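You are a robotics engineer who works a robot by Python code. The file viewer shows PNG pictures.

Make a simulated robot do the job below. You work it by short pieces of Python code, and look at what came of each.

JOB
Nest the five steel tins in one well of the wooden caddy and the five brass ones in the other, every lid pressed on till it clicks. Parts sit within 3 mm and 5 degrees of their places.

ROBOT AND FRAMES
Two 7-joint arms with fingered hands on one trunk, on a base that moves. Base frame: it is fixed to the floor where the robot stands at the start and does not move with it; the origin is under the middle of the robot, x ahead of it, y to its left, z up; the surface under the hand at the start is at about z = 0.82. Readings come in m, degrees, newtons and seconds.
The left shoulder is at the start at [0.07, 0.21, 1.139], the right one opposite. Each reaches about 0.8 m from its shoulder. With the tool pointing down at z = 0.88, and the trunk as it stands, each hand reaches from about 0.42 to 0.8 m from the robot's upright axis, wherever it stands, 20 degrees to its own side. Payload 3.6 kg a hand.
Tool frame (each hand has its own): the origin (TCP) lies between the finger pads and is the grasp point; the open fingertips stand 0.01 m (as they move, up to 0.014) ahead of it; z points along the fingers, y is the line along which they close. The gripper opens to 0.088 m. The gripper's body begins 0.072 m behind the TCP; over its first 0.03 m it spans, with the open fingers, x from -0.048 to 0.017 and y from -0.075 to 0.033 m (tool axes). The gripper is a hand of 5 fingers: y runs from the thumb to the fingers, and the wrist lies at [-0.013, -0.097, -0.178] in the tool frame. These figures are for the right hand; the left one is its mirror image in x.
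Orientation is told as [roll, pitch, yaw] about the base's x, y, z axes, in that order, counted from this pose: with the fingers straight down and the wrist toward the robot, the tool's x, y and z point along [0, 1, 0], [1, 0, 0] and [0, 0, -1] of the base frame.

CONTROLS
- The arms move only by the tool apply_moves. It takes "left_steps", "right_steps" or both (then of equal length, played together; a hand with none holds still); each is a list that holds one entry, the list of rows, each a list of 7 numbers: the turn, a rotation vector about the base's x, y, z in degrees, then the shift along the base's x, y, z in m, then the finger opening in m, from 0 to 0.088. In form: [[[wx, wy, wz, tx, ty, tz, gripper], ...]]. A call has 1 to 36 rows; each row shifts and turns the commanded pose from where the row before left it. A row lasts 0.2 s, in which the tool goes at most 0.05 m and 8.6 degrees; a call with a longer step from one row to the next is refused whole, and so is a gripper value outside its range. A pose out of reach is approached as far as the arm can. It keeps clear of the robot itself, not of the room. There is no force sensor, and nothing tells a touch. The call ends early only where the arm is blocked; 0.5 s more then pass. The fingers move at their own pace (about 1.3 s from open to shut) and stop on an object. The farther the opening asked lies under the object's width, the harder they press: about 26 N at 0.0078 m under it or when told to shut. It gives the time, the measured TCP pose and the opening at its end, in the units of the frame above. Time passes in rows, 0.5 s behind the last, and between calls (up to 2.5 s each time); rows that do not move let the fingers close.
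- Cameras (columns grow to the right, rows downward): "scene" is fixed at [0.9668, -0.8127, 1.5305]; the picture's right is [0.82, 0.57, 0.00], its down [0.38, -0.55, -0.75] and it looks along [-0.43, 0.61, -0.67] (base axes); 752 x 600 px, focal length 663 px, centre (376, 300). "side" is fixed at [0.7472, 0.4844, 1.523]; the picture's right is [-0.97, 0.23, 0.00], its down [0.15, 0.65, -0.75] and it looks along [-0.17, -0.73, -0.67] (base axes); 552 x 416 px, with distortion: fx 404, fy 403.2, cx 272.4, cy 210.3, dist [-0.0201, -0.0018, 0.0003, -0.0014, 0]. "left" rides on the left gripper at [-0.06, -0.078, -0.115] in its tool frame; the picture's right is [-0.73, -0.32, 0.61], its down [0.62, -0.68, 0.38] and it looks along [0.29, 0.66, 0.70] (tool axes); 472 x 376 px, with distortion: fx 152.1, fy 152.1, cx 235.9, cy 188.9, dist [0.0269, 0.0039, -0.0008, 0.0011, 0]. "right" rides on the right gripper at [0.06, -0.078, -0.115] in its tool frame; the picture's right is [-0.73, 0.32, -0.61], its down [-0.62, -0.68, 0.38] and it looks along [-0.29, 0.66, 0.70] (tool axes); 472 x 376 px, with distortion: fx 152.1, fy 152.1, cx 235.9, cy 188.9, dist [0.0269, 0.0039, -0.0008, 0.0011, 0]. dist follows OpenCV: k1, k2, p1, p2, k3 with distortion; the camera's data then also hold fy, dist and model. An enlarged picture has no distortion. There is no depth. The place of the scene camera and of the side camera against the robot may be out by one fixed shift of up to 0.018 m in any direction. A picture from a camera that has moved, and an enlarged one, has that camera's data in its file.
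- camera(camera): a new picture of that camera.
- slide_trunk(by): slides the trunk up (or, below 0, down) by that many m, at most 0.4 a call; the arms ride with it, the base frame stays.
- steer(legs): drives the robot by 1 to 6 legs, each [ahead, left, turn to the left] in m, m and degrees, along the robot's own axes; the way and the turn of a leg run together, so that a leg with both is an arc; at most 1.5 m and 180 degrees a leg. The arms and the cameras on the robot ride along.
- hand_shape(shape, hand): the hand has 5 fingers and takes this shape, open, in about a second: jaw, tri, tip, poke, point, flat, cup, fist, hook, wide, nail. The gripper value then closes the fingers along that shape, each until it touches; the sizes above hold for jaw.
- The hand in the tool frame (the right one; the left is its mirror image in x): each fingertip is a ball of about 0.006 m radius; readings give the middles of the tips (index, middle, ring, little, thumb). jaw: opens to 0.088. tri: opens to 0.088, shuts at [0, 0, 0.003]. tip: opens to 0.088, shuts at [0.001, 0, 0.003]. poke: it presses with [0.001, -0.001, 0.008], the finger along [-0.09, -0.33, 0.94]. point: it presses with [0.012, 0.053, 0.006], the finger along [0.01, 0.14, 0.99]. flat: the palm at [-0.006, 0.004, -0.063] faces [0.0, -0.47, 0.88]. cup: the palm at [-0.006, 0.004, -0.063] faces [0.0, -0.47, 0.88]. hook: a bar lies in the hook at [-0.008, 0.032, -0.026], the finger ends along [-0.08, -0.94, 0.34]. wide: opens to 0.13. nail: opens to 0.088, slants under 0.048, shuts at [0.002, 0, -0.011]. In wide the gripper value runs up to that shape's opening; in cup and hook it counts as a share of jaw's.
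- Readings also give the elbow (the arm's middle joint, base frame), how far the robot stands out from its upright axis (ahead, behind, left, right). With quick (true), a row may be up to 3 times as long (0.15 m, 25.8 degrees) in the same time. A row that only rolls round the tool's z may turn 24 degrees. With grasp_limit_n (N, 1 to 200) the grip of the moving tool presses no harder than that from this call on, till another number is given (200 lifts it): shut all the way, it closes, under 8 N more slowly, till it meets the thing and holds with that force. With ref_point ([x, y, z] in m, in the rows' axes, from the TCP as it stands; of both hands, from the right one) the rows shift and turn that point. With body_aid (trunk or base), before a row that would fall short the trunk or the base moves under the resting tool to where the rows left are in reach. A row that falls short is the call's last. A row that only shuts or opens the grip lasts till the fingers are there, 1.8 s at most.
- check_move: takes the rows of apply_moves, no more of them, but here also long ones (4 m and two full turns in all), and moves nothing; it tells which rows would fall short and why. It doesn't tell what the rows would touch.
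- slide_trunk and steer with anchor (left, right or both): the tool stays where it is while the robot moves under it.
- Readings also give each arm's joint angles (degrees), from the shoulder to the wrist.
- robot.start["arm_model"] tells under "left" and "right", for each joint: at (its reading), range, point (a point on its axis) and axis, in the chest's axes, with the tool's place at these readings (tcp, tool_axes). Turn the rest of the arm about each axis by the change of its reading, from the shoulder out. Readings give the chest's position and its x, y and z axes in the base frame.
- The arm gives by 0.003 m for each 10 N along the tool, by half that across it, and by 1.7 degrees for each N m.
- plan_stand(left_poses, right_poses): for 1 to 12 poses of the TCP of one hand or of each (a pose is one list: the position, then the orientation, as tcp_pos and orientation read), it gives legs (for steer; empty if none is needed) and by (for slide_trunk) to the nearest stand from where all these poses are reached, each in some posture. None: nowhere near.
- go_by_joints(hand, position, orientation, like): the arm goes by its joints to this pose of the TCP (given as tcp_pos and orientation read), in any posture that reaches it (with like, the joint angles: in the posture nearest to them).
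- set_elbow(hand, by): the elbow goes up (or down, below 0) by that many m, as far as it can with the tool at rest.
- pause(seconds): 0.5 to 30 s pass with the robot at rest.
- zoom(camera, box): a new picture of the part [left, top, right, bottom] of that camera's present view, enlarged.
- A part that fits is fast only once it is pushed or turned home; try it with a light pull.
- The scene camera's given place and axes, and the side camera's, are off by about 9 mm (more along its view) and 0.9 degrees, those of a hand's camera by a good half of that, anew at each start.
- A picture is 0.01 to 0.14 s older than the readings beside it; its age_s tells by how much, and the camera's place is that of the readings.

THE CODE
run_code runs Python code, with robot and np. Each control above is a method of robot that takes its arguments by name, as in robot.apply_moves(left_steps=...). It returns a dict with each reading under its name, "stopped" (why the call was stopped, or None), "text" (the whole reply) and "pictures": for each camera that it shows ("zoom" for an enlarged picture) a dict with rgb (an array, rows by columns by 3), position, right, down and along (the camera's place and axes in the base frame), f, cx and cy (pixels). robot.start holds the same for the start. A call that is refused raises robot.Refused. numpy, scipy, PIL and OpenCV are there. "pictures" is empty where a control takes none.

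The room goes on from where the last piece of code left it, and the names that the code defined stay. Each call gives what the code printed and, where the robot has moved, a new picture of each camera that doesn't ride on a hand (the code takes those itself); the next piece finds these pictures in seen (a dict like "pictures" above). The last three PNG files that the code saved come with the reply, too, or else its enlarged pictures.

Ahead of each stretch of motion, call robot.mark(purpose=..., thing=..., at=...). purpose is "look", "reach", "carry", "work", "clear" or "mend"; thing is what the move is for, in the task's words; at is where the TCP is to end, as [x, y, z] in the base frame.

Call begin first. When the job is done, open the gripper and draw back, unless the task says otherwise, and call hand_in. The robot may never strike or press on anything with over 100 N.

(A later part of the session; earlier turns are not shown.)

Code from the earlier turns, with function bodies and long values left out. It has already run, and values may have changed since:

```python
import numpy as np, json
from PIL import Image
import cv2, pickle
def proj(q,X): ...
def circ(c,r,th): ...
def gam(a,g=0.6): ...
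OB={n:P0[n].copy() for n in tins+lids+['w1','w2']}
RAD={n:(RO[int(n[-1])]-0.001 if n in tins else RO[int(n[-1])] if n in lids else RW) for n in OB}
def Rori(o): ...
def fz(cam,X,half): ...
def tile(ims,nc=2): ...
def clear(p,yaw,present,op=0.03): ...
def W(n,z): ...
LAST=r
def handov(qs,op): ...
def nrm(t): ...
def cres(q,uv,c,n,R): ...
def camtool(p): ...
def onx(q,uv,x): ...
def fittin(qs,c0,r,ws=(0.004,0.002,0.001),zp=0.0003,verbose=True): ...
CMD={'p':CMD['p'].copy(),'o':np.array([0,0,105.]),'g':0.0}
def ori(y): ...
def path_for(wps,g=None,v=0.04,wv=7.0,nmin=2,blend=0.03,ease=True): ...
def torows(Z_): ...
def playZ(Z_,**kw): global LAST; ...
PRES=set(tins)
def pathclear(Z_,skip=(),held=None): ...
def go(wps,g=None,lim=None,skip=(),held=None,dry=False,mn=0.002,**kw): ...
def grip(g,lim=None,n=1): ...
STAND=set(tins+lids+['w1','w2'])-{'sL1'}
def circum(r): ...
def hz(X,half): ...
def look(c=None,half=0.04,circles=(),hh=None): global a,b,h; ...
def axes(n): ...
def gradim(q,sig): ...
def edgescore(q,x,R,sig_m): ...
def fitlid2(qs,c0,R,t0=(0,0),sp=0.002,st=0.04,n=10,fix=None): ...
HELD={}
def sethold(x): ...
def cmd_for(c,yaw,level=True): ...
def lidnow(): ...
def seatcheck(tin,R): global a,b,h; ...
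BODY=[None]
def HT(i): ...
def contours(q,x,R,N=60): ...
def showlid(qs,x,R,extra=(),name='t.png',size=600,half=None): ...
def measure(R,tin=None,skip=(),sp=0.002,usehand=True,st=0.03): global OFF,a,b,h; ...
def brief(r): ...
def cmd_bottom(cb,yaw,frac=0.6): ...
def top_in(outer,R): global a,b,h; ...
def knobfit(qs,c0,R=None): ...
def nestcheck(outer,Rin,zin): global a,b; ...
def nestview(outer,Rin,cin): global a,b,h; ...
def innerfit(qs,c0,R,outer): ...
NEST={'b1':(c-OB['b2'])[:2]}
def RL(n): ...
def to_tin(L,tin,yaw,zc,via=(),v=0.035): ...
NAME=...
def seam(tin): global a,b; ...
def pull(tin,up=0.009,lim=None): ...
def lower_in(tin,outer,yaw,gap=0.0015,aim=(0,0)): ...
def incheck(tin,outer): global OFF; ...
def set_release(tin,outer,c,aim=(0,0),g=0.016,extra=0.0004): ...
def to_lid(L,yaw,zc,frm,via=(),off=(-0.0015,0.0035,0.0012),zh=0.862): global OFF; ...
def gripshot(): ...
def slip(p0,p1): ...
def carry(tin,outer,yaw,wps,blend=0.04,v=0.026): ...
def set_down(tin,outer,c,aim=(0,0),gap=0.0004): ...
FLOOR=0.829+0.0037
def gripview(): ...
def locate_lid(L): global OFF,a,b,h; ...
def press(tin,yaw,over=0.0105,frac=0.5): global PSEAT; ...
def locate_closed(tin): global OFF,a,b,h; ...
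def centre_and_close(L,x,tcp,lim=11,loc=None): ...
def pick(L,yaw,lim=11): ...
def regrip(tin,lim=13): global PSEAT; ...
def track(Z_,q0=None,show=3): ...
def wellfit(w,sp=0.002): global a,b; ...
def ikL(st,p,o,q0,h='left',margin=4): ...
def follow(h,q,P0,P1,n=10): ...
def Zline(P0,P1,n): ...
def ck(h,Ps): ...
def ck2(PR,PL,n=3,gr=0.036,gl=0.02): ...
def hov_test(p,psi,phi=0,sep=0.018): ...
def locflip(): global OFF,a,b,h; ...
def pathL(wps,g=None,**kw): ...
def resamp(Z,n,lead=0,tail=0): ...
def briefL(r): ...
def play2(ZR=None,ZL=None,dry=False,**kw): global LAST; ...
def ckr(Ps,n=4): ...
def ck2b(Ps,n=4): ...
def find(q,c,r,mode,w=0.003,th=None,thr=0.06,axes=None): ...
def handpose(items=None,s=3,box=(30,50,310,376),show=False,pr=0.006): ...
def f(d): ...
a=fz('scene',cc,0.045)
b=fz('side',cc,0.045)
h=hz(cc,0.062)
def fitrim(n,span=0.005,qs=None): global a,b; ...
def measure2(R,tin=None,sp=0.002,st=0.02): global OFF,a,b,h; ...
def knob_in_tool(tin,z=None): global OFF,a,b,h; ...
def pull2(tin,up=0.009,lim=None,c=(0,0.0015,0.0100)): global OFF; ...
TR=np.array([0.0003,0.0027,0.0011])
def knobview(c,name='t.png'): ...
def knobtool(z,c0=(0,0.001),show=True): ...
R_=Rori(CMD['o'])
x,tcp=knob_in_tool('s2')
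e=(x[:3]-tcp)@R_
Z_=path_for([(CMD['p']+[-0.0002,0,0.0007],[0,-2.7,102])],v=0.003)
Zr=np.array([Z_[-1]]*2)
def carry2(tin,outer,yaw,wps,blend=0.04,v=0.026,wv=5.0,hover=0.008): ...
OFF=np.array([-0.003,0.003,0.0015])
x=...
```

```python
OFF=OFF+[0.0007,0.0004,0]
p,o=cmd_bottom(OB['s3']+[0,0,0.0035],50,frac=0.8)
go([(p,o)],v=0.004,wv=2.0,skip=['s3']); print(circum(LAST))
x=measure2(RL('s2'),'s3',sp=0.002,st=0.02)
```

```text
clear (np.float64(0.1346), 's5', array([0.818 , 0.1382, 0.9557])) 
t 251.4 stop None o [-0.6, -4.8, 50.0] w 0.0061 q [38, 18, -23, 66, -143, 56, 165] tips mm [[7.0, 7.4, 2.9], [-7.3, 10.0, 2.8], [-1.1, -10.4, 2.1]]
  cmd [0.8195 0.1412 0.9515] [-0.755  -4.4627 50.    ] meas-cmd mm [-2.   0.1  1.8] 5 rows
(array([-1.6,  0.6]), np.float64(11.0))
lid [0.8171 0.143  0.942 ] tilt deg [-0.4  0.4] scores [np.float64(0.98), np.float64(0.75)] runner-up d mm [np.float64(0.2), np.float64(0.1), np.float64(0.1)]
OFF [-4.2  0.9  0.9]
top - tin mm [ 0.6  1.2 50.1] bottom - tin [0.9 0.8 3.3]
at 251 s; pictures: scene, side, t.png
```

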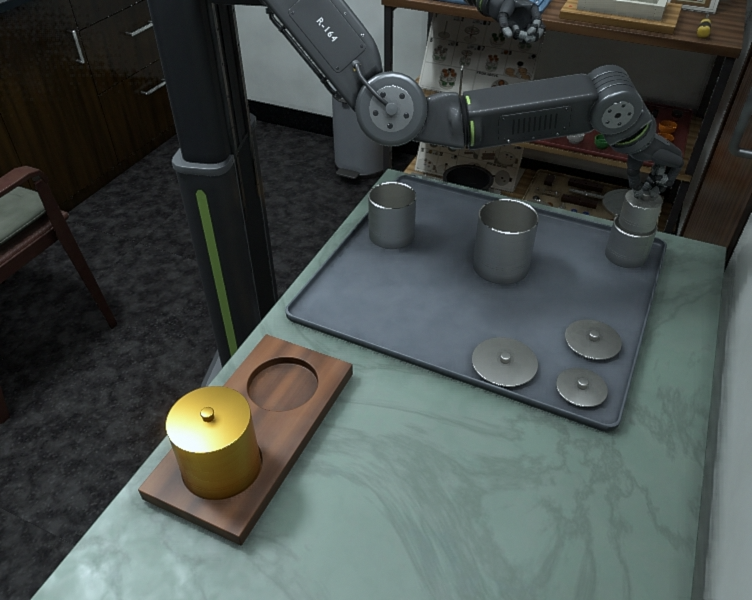

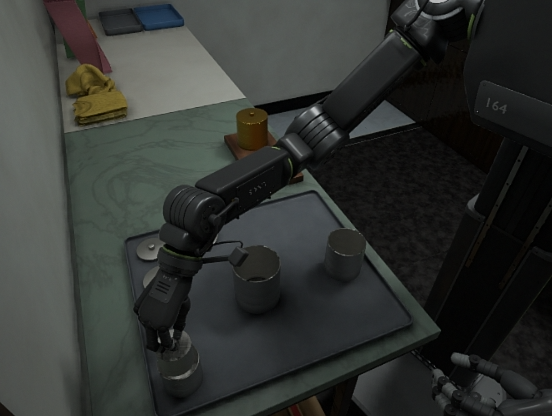

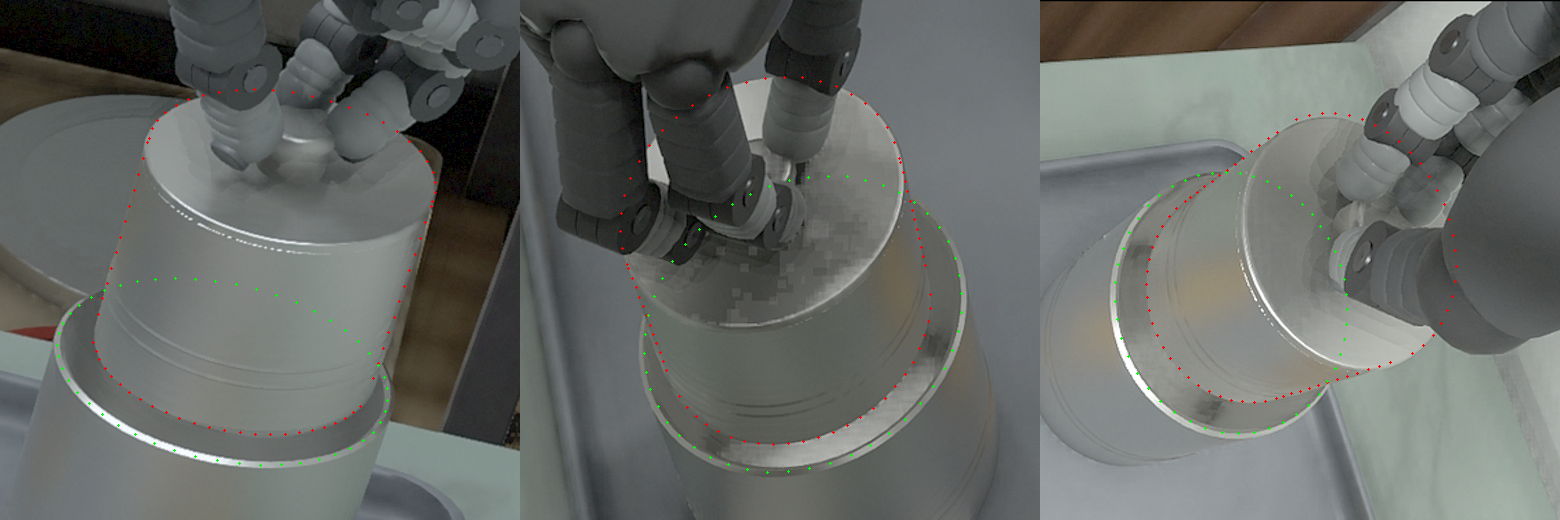

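```python
def incheck2(tin,outer,c0=None):
    global OFF
    t=fitrim(outer,0.002)
    pred=lidnow()[:3] if c0 is None else c0
    keep=OFF.copy(); tcp,Rt,qh=handpose({outer},pr=0.001); OFF=tcp-CMD['p']; print('model',np.round((pred-t)*1000,1),'by hand camera',np.round((lidnow()[:3]-t)*1000,1))
    nestview(outer,RL(tin),pred); c=innerfit([a,b,h],pred,RL(tin),outer); nestview(outer,RL(tin),c)
    print('over floor mm',round((c[2]-HT(int(tin[1]))-FLOOR)*1000,1)); return c
p,o=cmd_bottom(np.r_[OB['s3'][:2]+[0,0.0003],FLOOR+0.0018],50,frac=0.5)
go([(np.r_[p[:2],CMD['p'][2]-0.004],o),(p,o)],v=0.011,blend=0.003,skip=['s3']); print(circum(LAST))
c=incheck2('s2','s3')
```

```text
clear (np.float64(0.0925), 's5', array([0.8188, 0.1404, 0.8909])) 
t 253.6 stop None o [-0.6, -4.8, 50.0] w 0.0062 q [38, 14, -23, 53, -141, 46, 158] tips mm [[7.0, 7.4, 2.9], [-7.3, 10.0, 2.8], [-0.1, -9.6, 1.6]]
  cmd [0.8188 0.1404 0.8909] [-0.4805 -4.5065 50.    ] meas-cmd mm [-1.   1.4  1.5] 8 rows
(array([-1.6,  1. ]), np.float64(10.7))
tin [0.8163 0.1421 0.8919] inl 62 / 98
s3 moved [-0.1  0.3 -0. ]
fit [-0.0378 -0.0148 -0.0181] [ 1.5344 -2.6929 -1.5269] n 56 med 0.4735125874268704
true tcp [0.8145 0.1429 0.895 ] -cmd mm [-4.3  2.5  4.1] -reading [-3.3  1.1  2.6] rot vs cmd [ 0.19 -0.3  -0.  ]
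model [ -0.    0.2 -10.5] by hand camera [-0.1  1.8 -7.4]
tin [0.8164 0.1421 0.8919] inl 101 / 154
outer moved [ 0. -0. -0.]
inner(model) - outer [ -0.    0.2 -10.5]
inner - outer mm [  1.5   1.5 -10.8] [np.float64(0.18), np.float64(0.15), np.float64(0.24)]
tin [0.8164 0.1421 0.8919] inl 102 / 155
outer moved [ 0.  0. -0.]
inner(model) - outer [  1.5   1.5 -10.8]
over floor mm 1.6
at 254 s; pictures: scene, side, t.png
```

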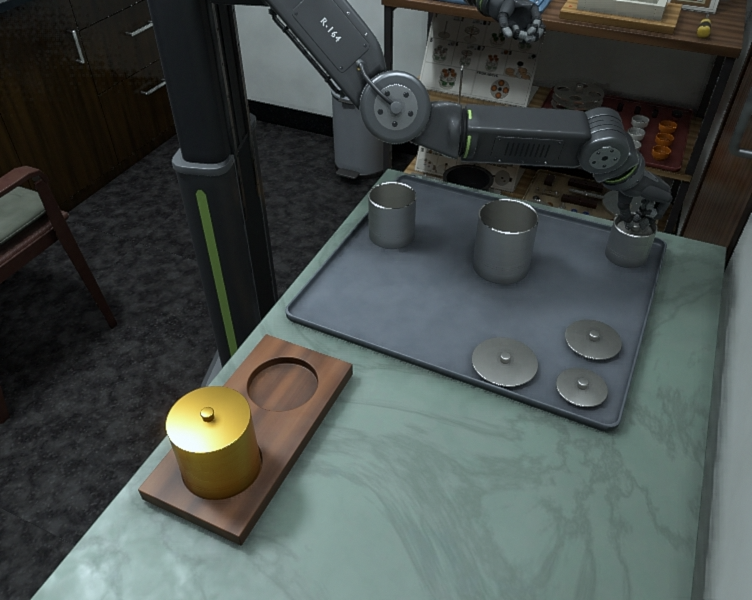

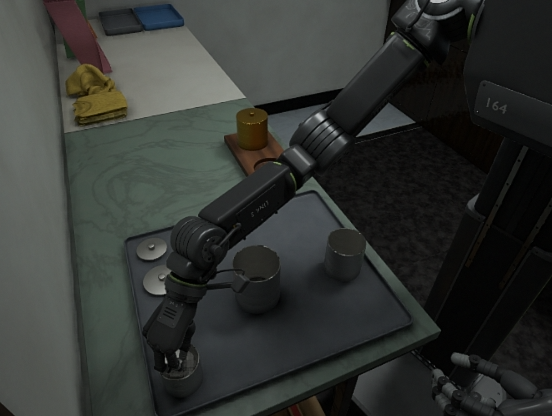

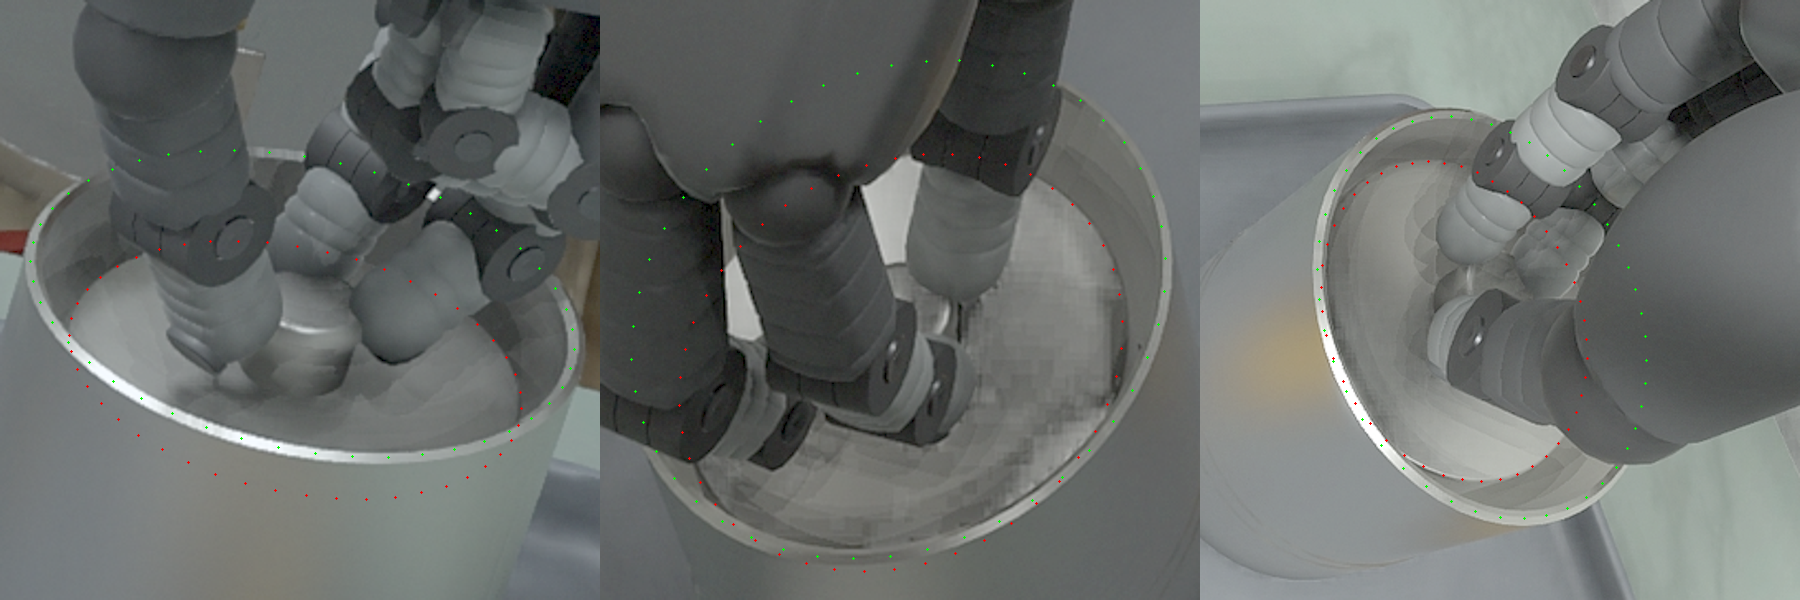

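```python
d=np.array([-0.0009,-0.0007,-0.0011])
playZ(path_for([(CMD['p']+d*[1,1,0.3],CMD['o']),(CMD['p']+d,CMD['o'])],v=0.002,blend=0.001))
c=incheck2('s2','s3',c0=c+[-0.0012,-0.001,-0.001])
```

```text
t 254.3 stop None o [-0.6, -4.8, 50.0] w 0.0063 q [38, 15, -23, 54, -141, 46, 158] tips mm [[7.0, 7.4, 2.9], [-7.3, 10.0, 2.8], [-0.1, -9.6, 1.6]]
  cmd [0.8179 0.1397 0.8898] [-0.4805 -4.5065 50.    ] meas-cmd mm [-0.6 -0.6  2.1] 2 rows
tin [0.8163 0.1421 0.8919] inl 61 / 94
s3 moved [-0. -0. -0.]
fit [0.0303 0.0215 0.0105] [-0.3427  2.0671  4.4719] n 50 med 0.6267380190411929
true tcp [0.8165 0.142  0.8898] -cmd mm [-1.4  2.2  0.1] -reading [-0.8  2.9 -2.1] rot vs cmd [ 0.12 -0.26 -0.01]
model [  0.3   0.5 -11.8] by hand camera [  1.9   0.8 -12.5]
tin [0.8164 0.1421 0.8919] inl 99 / 148
outer moved [ 0.  0. -0.]
inner(model) - outer [  0.3   0.5 -11.8]
inner - outer mm [ 1.3 -1.8 -9.9] [np.float64(0.16), np.float64(0.17), np.float64(0.06)]
tin [0.8164 0.1421 0.8919] inl 93 / 144
outer moved [ 0. -0. -0.]
inner(model) - outer [ 1.2 -1.8 -9.9]
over floor mm 2.5
at 254 s; pictures: scene, side, t.png
```

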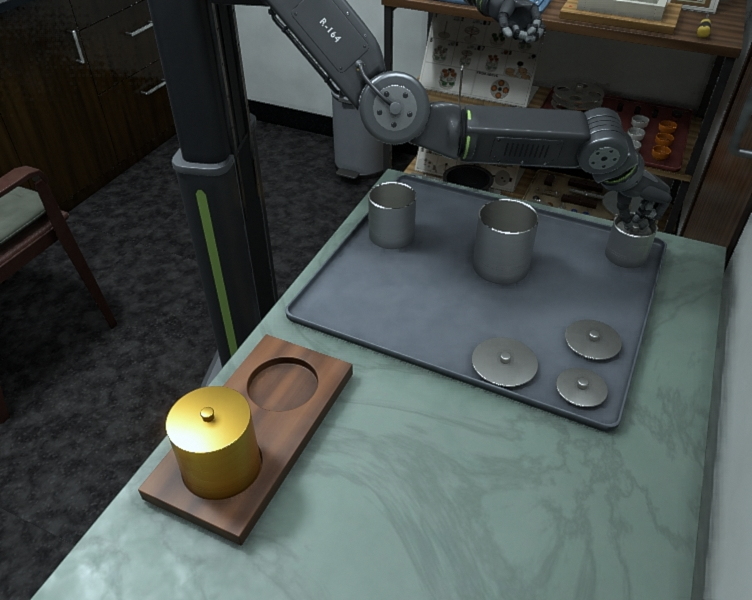

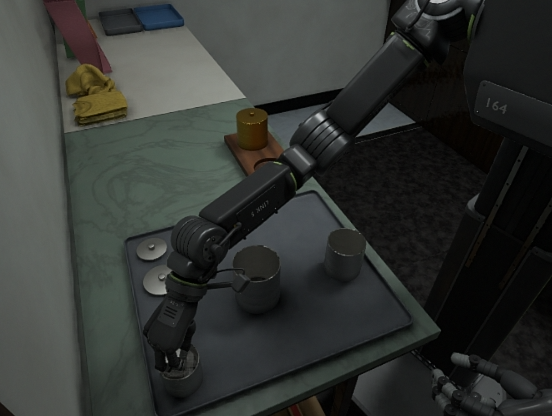

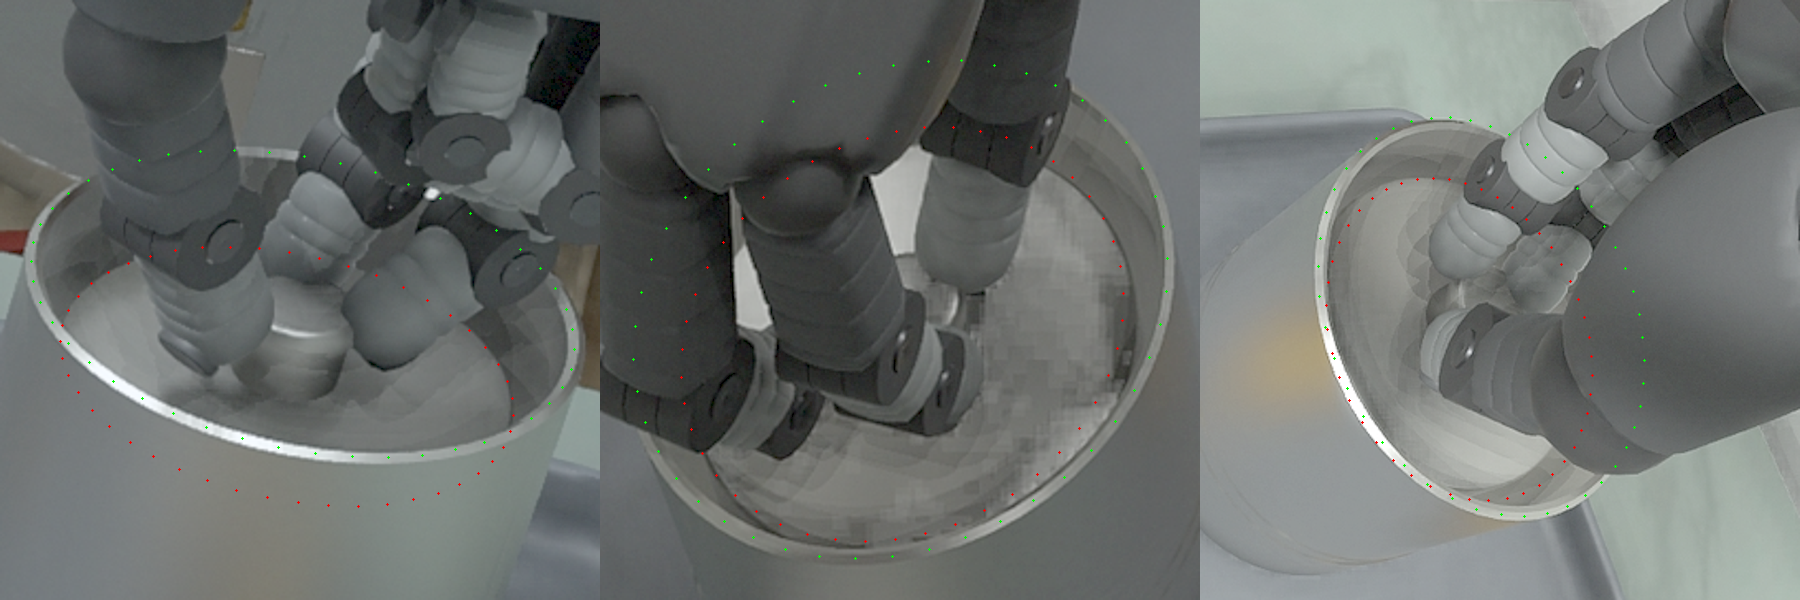

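```python
c0=OB['s3']+[0.0005,-0.0003,-0.0111]
c=innerfit([a,b],c0,RL('s2'),'s3')
def shownest(qs,outer,Rin,cs,size=800):
    t=OB[outer]; R=RAD[outer]; ims=[]
    for q in qs:
        ppm=q['f']/np.linalg.norm(t-q['C']); hf=int(R*1.25*ppm); s=size/(2*hf); u,v=proj(q,t).astype(int)
        im=gam(np.array(Image.fromarray(q['rgb']).crop((u-hf,v-hf,u+hf,v+hf)).resize((size,size),Image.BICUBIC)),0.6)
        for cc,r,col in [(t,R,(0,255,0))]+[(cs[0],Rin,(255,0,0)),(cs[0]+[0,0,0.01],0.007,(255,0,0))]+[(k,Rin,(0,90,255)) for k in cs[1:]]:
            for pp in (proj(q,circ(cc,r,np.linspace(0,2*np.pi,60 if r>0.01 else 20)))-[u-hf,v-hf])*s: cv2.circle(im,(int(pp[0]),int(pp[1])),1,col,-1)
        ims.append(im)
    Image.fromarray(tile(ims,len(ims))).save('t.png')
shownest([a,b],'s3',RL('s2'),[c,c0])
```

```text
inner - outer mm [  1.4  -1.8 -10. ] [np.float64(0.14), np.float64(0.19)]
at 254 s; pictures: t.png
```

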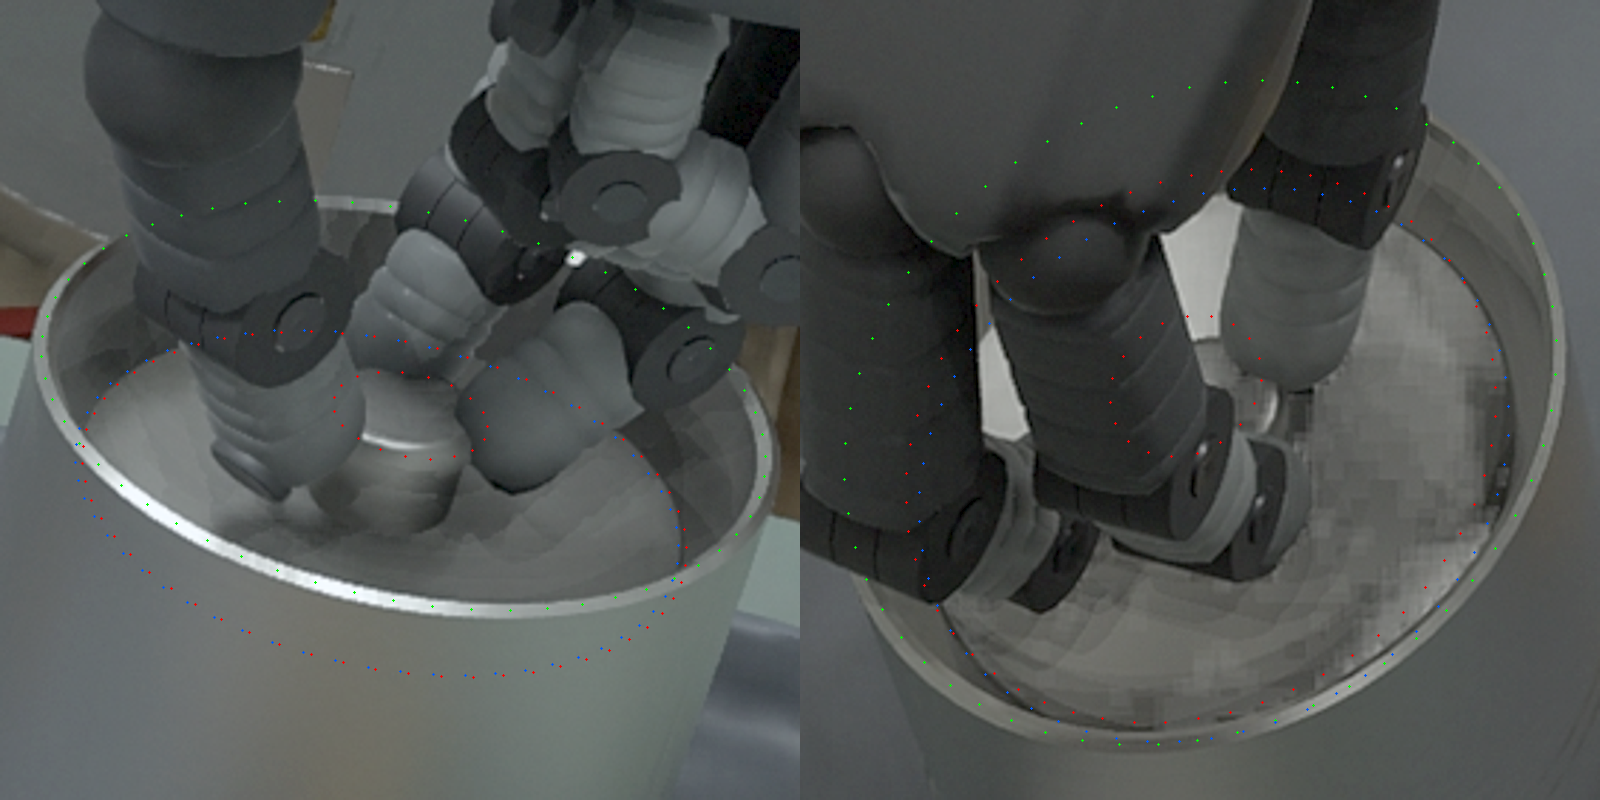

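```python
grip(0.015)
t=fitrim('s3',0.003); c0=np.r_[t[:2],FLOOR+HT(2)]; c=innerfit([a,b],c0,RL('s2'),'s3'); shownest([a,b],'s3',RL('s2'),[c,c0],size=600)
print([(y,round(clear(W('sL3',0.8454),y,PRES,0.022)[0]*1000)) for y in range(-30,60,10)])
P0=np.r_[CMD['p'],CMD['o']]
for y1 in (-10,0,10,20,30):
    Ps=[P0,P0+[0,0,0.04,0,0,0],np.r_[W('sL3',0.92),ori(y1)],np.r_[W('sL3',0.842),ori(y1)],np.r_[W('sL3',0.92),ori(y1)],np.r_[W('s3',0.93),ori(45)],np.r_[W('s3',0.89),ori(45)]]
    print(y1,ckr(Ps,4)[:400])
```

```text
t 255.7 stop None o [-0.6, -4.8, 50.0] w 0.0148 q [38, 15, -23, 54, -141, 46, 158] tips mm [[8.0, 12.2, 3.1], [-6.9, 12.9, 2.8], [0.1, -13.8, 1.5]]
  cmd [0.8179 0.1397 0.8898] [-0.4805 -4.5065 50.    ] meas-cmd mm [-0.4 -0.3  1.8] 1 rows
tin [0.8163 0.1421 0.8919] inl 67 / 93
s3 moved [-0.1 -0.  -0. ]
inner - outer mm [ -0.    0.4 -12.2] [np.float64(0.1), np.float64(0.21)]
[(-30, 120), (-20, 115), (-10, 113), (0, 113), (10, 116), (20, 124), (30, 135), (40, 148), (50, 164)]
-10 right hand would fall short: row 6, 7, 8, 9, 10, 11, 12, 13, 14, 15, 16, 17, 18, 19 (row 6: joint 5, 7 at its end (1 is at the shoulder); short by 0.007 m and 3.0 degrees; another posture of the arm reaches the last pose; with body_aid the robot looks for a place from which the rows are in reach)
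0 right hand would fall short: row 8, 9, 10, 11, 12, 13, 14, 15, 16, 17, 18 (row 8: joint 5, 7 at its end (1 is at the shoulder); short by 0.079 m and 13.0 degrees; another posture of the arm reaches the last pose; with body_aid the robot looks for a place from which the rows are in reach)
10 every row is in reach
20 every row is in reach
30 every row is in reach
at 256 s; pictures: scene, side, t.png
```

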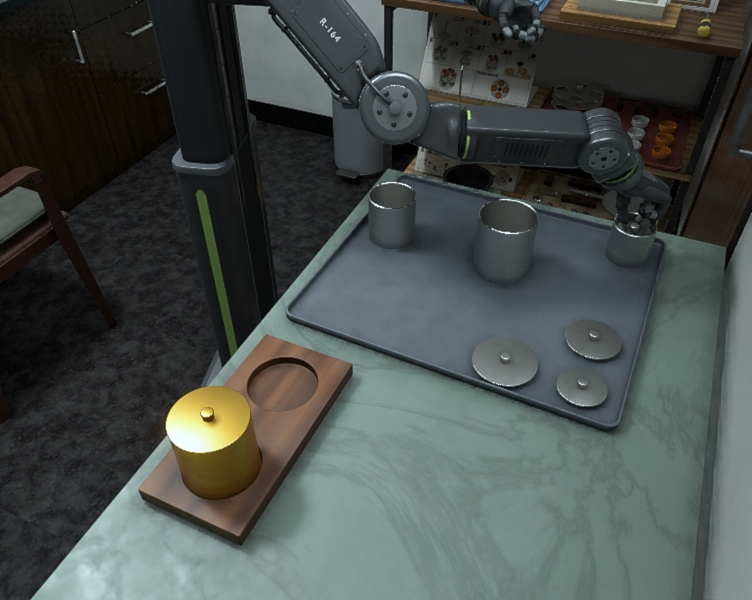

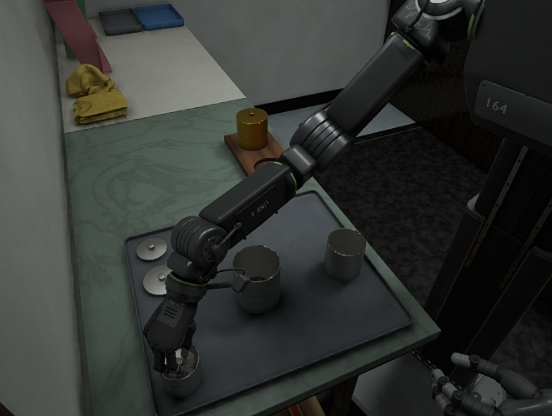

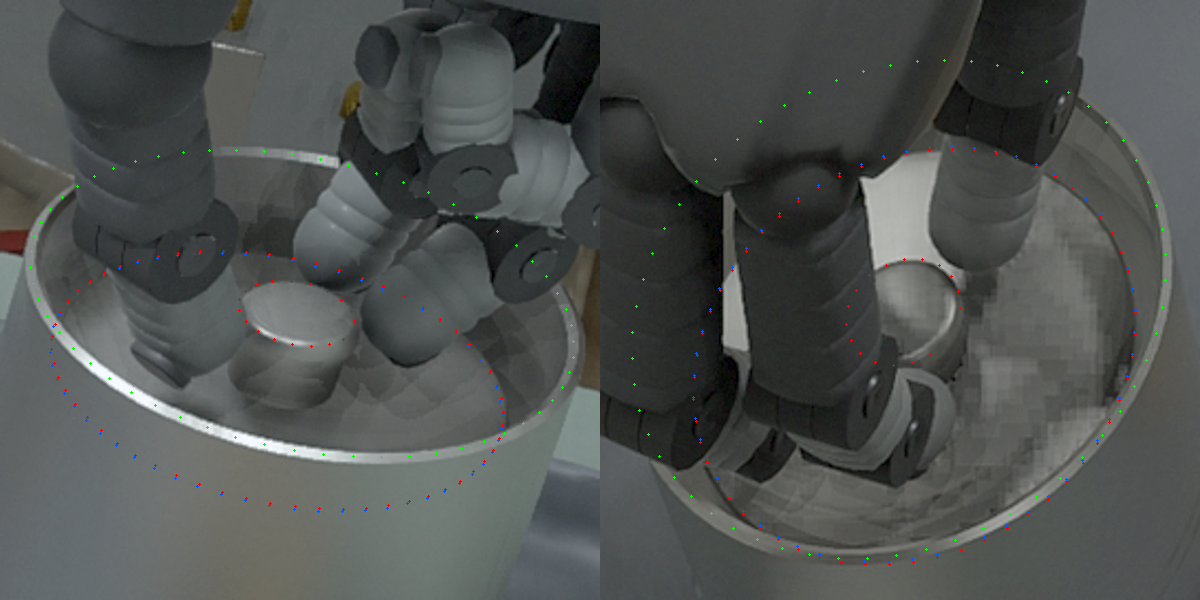

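```python
PIT=-2.8; KN=np.array([0.0004,0.0012,0.0110])
to_lid('sL3',25,0.925,'s3',off=(-0.003,0.002,0.002))
c=nestcheck('s3',RL('s2'),FLOOR+HT(2)); NEST['s2']=(c-OB['s3'])[:2]
```

```text
clear (np.float64(0.0928), 's5', array([0.8179, 0.1397, 0.8898])) 
t 258.7 stop None o [0.3, -2.7, 25.1] w 0.0241 q [25, 36, -4, 49, -125, 43, 149] tips mm [[7.3, 18.8, 3.4], [-7.0, 18.2, 2.6], [0.1, -17.8, 1.4]]
  cmd [ 0.8649 -0.1792  0.8599] [ 0.  -2.8 25. ] meas-cmd mm [-2.9 -0.3  4.1] 12 rows
fit [-0.082  -0.0224 -0.2515] [ 1.0587 -1.3465 -4.3111] n 118 med 0.29714245235224496
true tcp [ 0.8598 -0.1765  0.8661] -cmd mm [-5.1  2.7  6.1] -reading [-2.2  3.   2.1] rot vs cmd [ 0.46  0.16 -0.01]
tin [0.8165 0.142  0.8919] inl 107 / 148
outer moved [ 0.2 -0.  -0. ]
inner - outer mm [  0.2   0.4 -12.1] z 0.8797391692028427 score 3.54
at 259 s; pictures: scene, side, t.png
```

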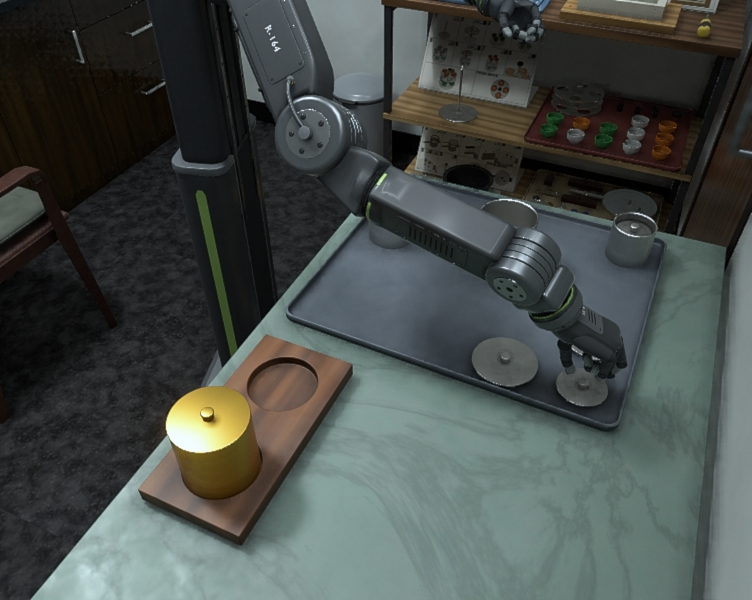

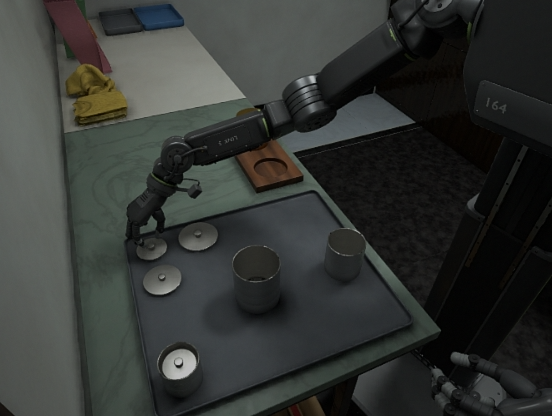

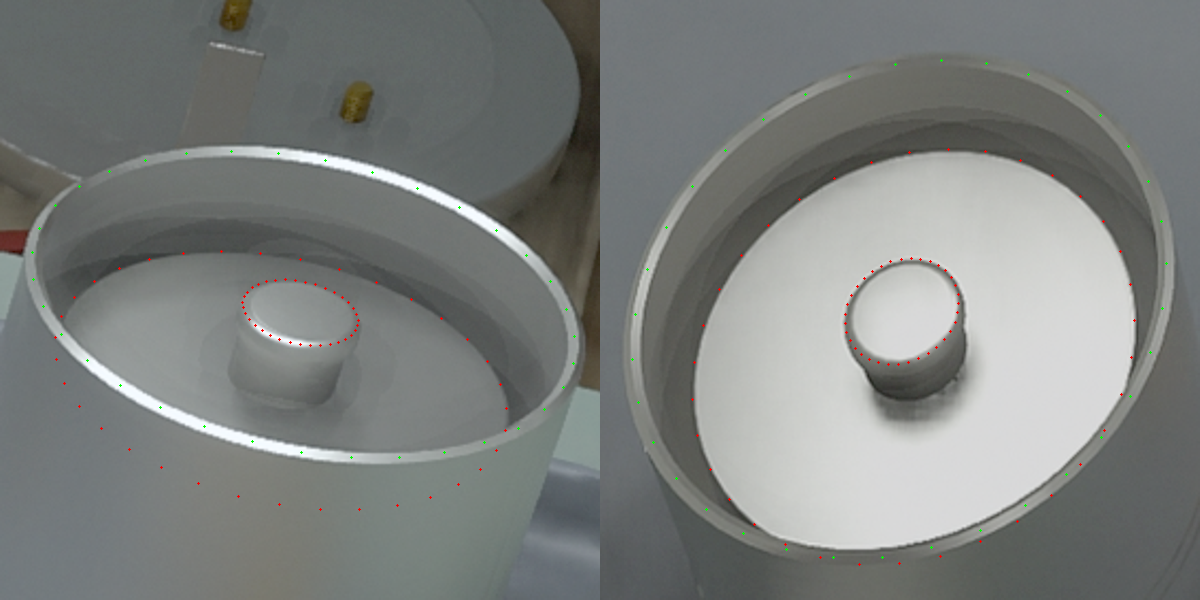

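```python
def lidtool(L):
    global OFF
    tcp,Rt,qh=handpose(STAND|{L}); OFF=tcp-CMD['p']; e=(OB[L]-tcp)@Rt; print('lid in tool',np.round(e*1000,1),'err',np.round((e-KN)*1000,1)); return e
def knobview(c,name='t.png'):
    G=gripshot(); q=camtool(G); s=2; im=np.array(Image.fromarray(gam(q['rgb'],0.55)).resize((944,752),Image.BICUBIC)); th=np.linspace(0,2*np.pi,40)
    for X,col in ((circ(np.array(c)-[0,0,0.0100],0.007,th),(255,0,0)),(circ(np.array(c),0.0062,th),(0,255,0))):
        for u in proj(q,X)*s: cv2.circle(im,(int(u[0]),int(u[1])),1,col,-1)
    for X in np.array(LAST['right_fingertips'])[[0,1,4]]:
        u=proj(q,X)*s; cv2.circle(im,(int(u[0]),int(u[1])),int(0.006*q['f']*s/np.linalg.norm(X-q['C'])),(0,120,255),1)
    c_=CMD['p']+OFF-[0,0,0.006]; a_=fz('scene',c_,0.02); ppm=a_['f']/np.linalg.norm(c_-a_['C']); hf=int(0.028*ppm); u,v=proj(a_,c_).astype(int)
    im2=gam(np.array(Image.fromarray(a_['rgb']).crop((u-hf,v-hf,u+hf,v+hf)).resize((520,520),Image.BICUBIC)),0.55)
    Image.fromarray(np.hstack([im[60:580,170:690],im2])).save(name)
def down_to(L,dz=0.0):
    o=CMD['o']; p=OB[L]-Rori(o)@KN-OFF+[0,0,dz]
    go([(np.r_[p[:2],CMD['p'][2]-0.004],o),(p,o)],g=[0.024,0.020],v=0.008,blend=0.003)
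    e=lidtool(L); knobview(e); return e
OFF=np.array([-0.0043,0.003,0.0042]); e=down_to('sL3')
```

```text
clear (np.float64(0.1269), 's5', array([ 0.8657, -0.1804,  0.8418])) 
t 260.7 stop None o [0.3, -2.7, 25.1] w 0.0188 q [28, 35, -4, 41, -123, 40, 143] tips mm [[6.9, 16.6, 3.8], [-7.5, 15.7, 2.6], [-0.7, -15.6, 2.9]]
  cmd [ 0.8657 -0.1804  0.8418] [ 0.  -2.8 25. ] meas-cmd mm [-3.2 -0.2  3.5] 5 rows
fit [ 0.022  -0.0226 -0.1853] [-0.2406  1.5621 -0.9186] n 103 med 0.26224674284830274
true tcp [ 0.86   -0.1787  0.8458] -cmd mm [-5.7  1.8  4. ] -reading [-2.5  1.9  0.5] rot vs cmd [ 0.35  0.22 -0.03]
lid in tool [ 0.9  3.  10.9] err [ 0.5  1.8 -0.1]
at 261 s; pictures: scene, side, t.png
```

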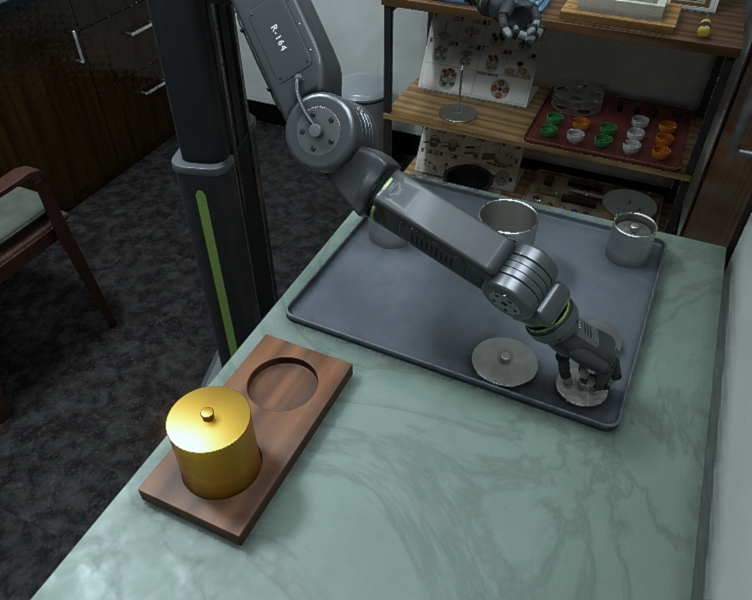

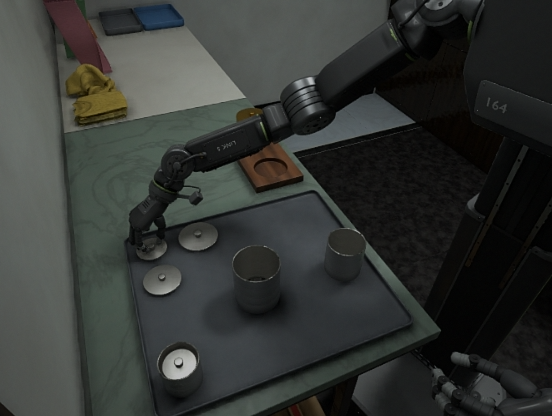

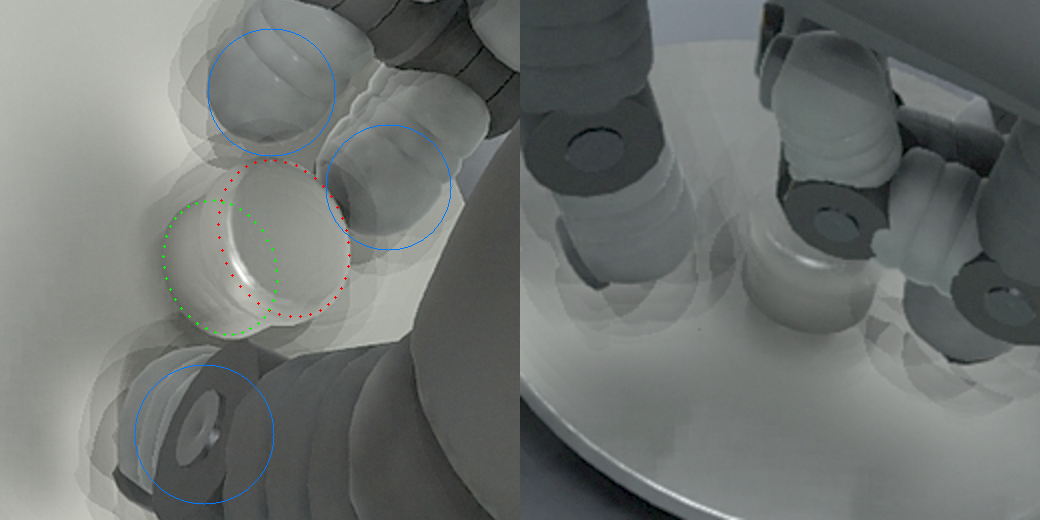

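```python
grip(0.0,lim=11); print(circum(LAST)); knobview([0,0.0012,0.0108])
```

```text
t 261.8 stop None o [0.2, -2.6, 25.1] w 0.0035 q [28, 35, -4, 41, -123, 40, 143] tips mm [[8.9, 12.7, 5.1], [-6.7, 12.9, 4.0], [0.7, -9.2, 3.4]]
  cmd [ 0.8657 -0.1804  0.8418] [ 0.  -2.8 25. ] meas-cmd mm [-2.3 -0.5  4.2] 1 rows
(array([1. , 3.2]), np.float64(12.4))
at 262 s; pictures: scene, side, t.png
```

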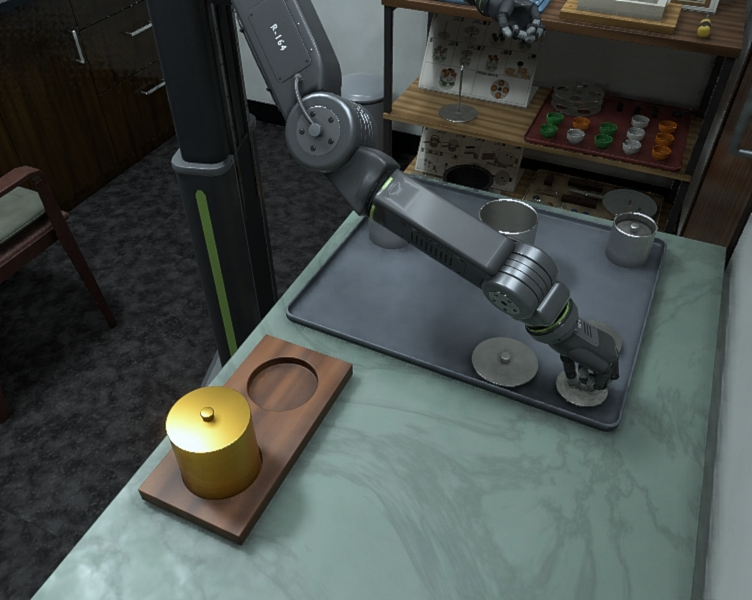

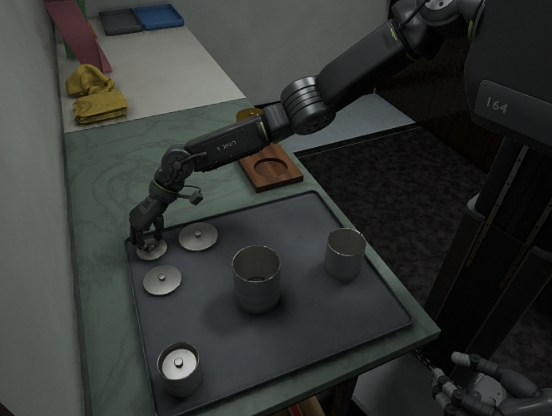

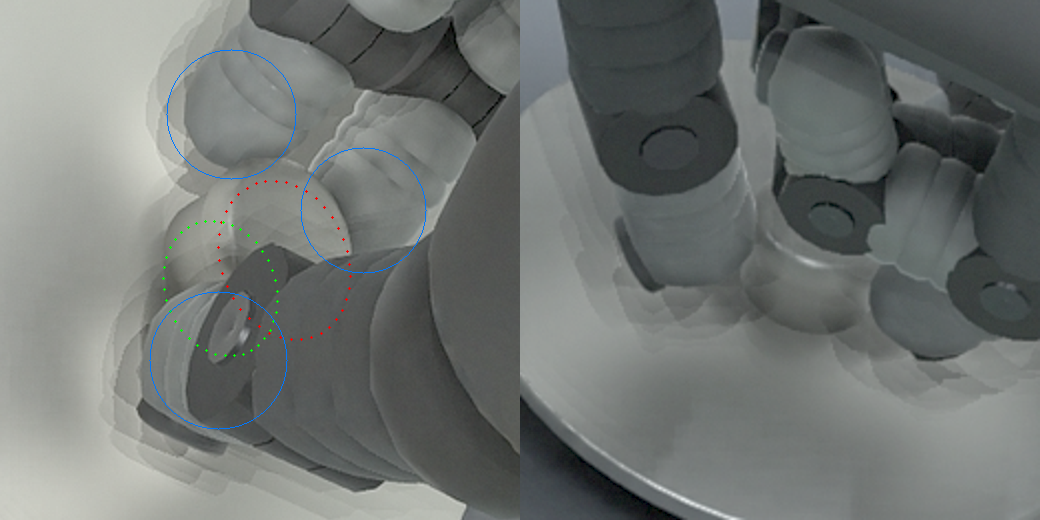

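```python
STAND.discard('sL3'); BODY[0]=None; HELD['c']=np.array([0.0006,0.002,0.0108]); HELD['n']=Rori(CMD['o']).T@np.array([0,0,1.])
robot.mark(purpose='carry',thing=NAME['sL3']+' onto its tin',at=[float(v) for v in W('s3',0.905)])
playZ(path_for([(CMD['p']+[0,0,0.012],CMD['o'])],v=0.004)); print(circum(LAST))
x=measure(RL('sL3'),None); knobview(HELD['c'],'t2.png')
```

```text
t 263.3 stop None o [0.2, -2.8, 25.1] w 0.0065 q [26, 36, -4, 45, -124, 42, 146] tips mm [[7.3, 10.7, 2.8], [-7.5, 12.0, 2.8], [0.1, -7.8, 4.2]]
  cmd [ 0.8657 -0.1804  0.8538] [ 0.  -2.8 25. ] meas-cmd mm [-2.3  0.1  0.1] 6 rows
(array([-0.8,  3.2]), np.float64(11.0))
fit [ 0.127  -0.1193 -0.0844] [-1.9779  0.0034  1.1286] n 78 med 0.23721594243791794
true tcp [ 0.8597 -0.178   0.8559] -cmd mm [-6.   2.4  2.1] -reading [-3.7  2.3  2. ] rot vs cmd [ 0.13  0.05 -0.07]
lid [ 0.8635 -0.176   0.8448] tilt deg [0.4 0. ] scores [np.float64(0.59), np.float64(0.78), np.float64(0.58)] runner-up d mm [np.float64(0.0), np.float64(0.0), np.float64(0.0)]
lid in tool mm [ 0.2  3.7 11.3] change [-0.4  1.7  0.5]
at 263 s; pictures: scene, side, t.png, t2.png
```

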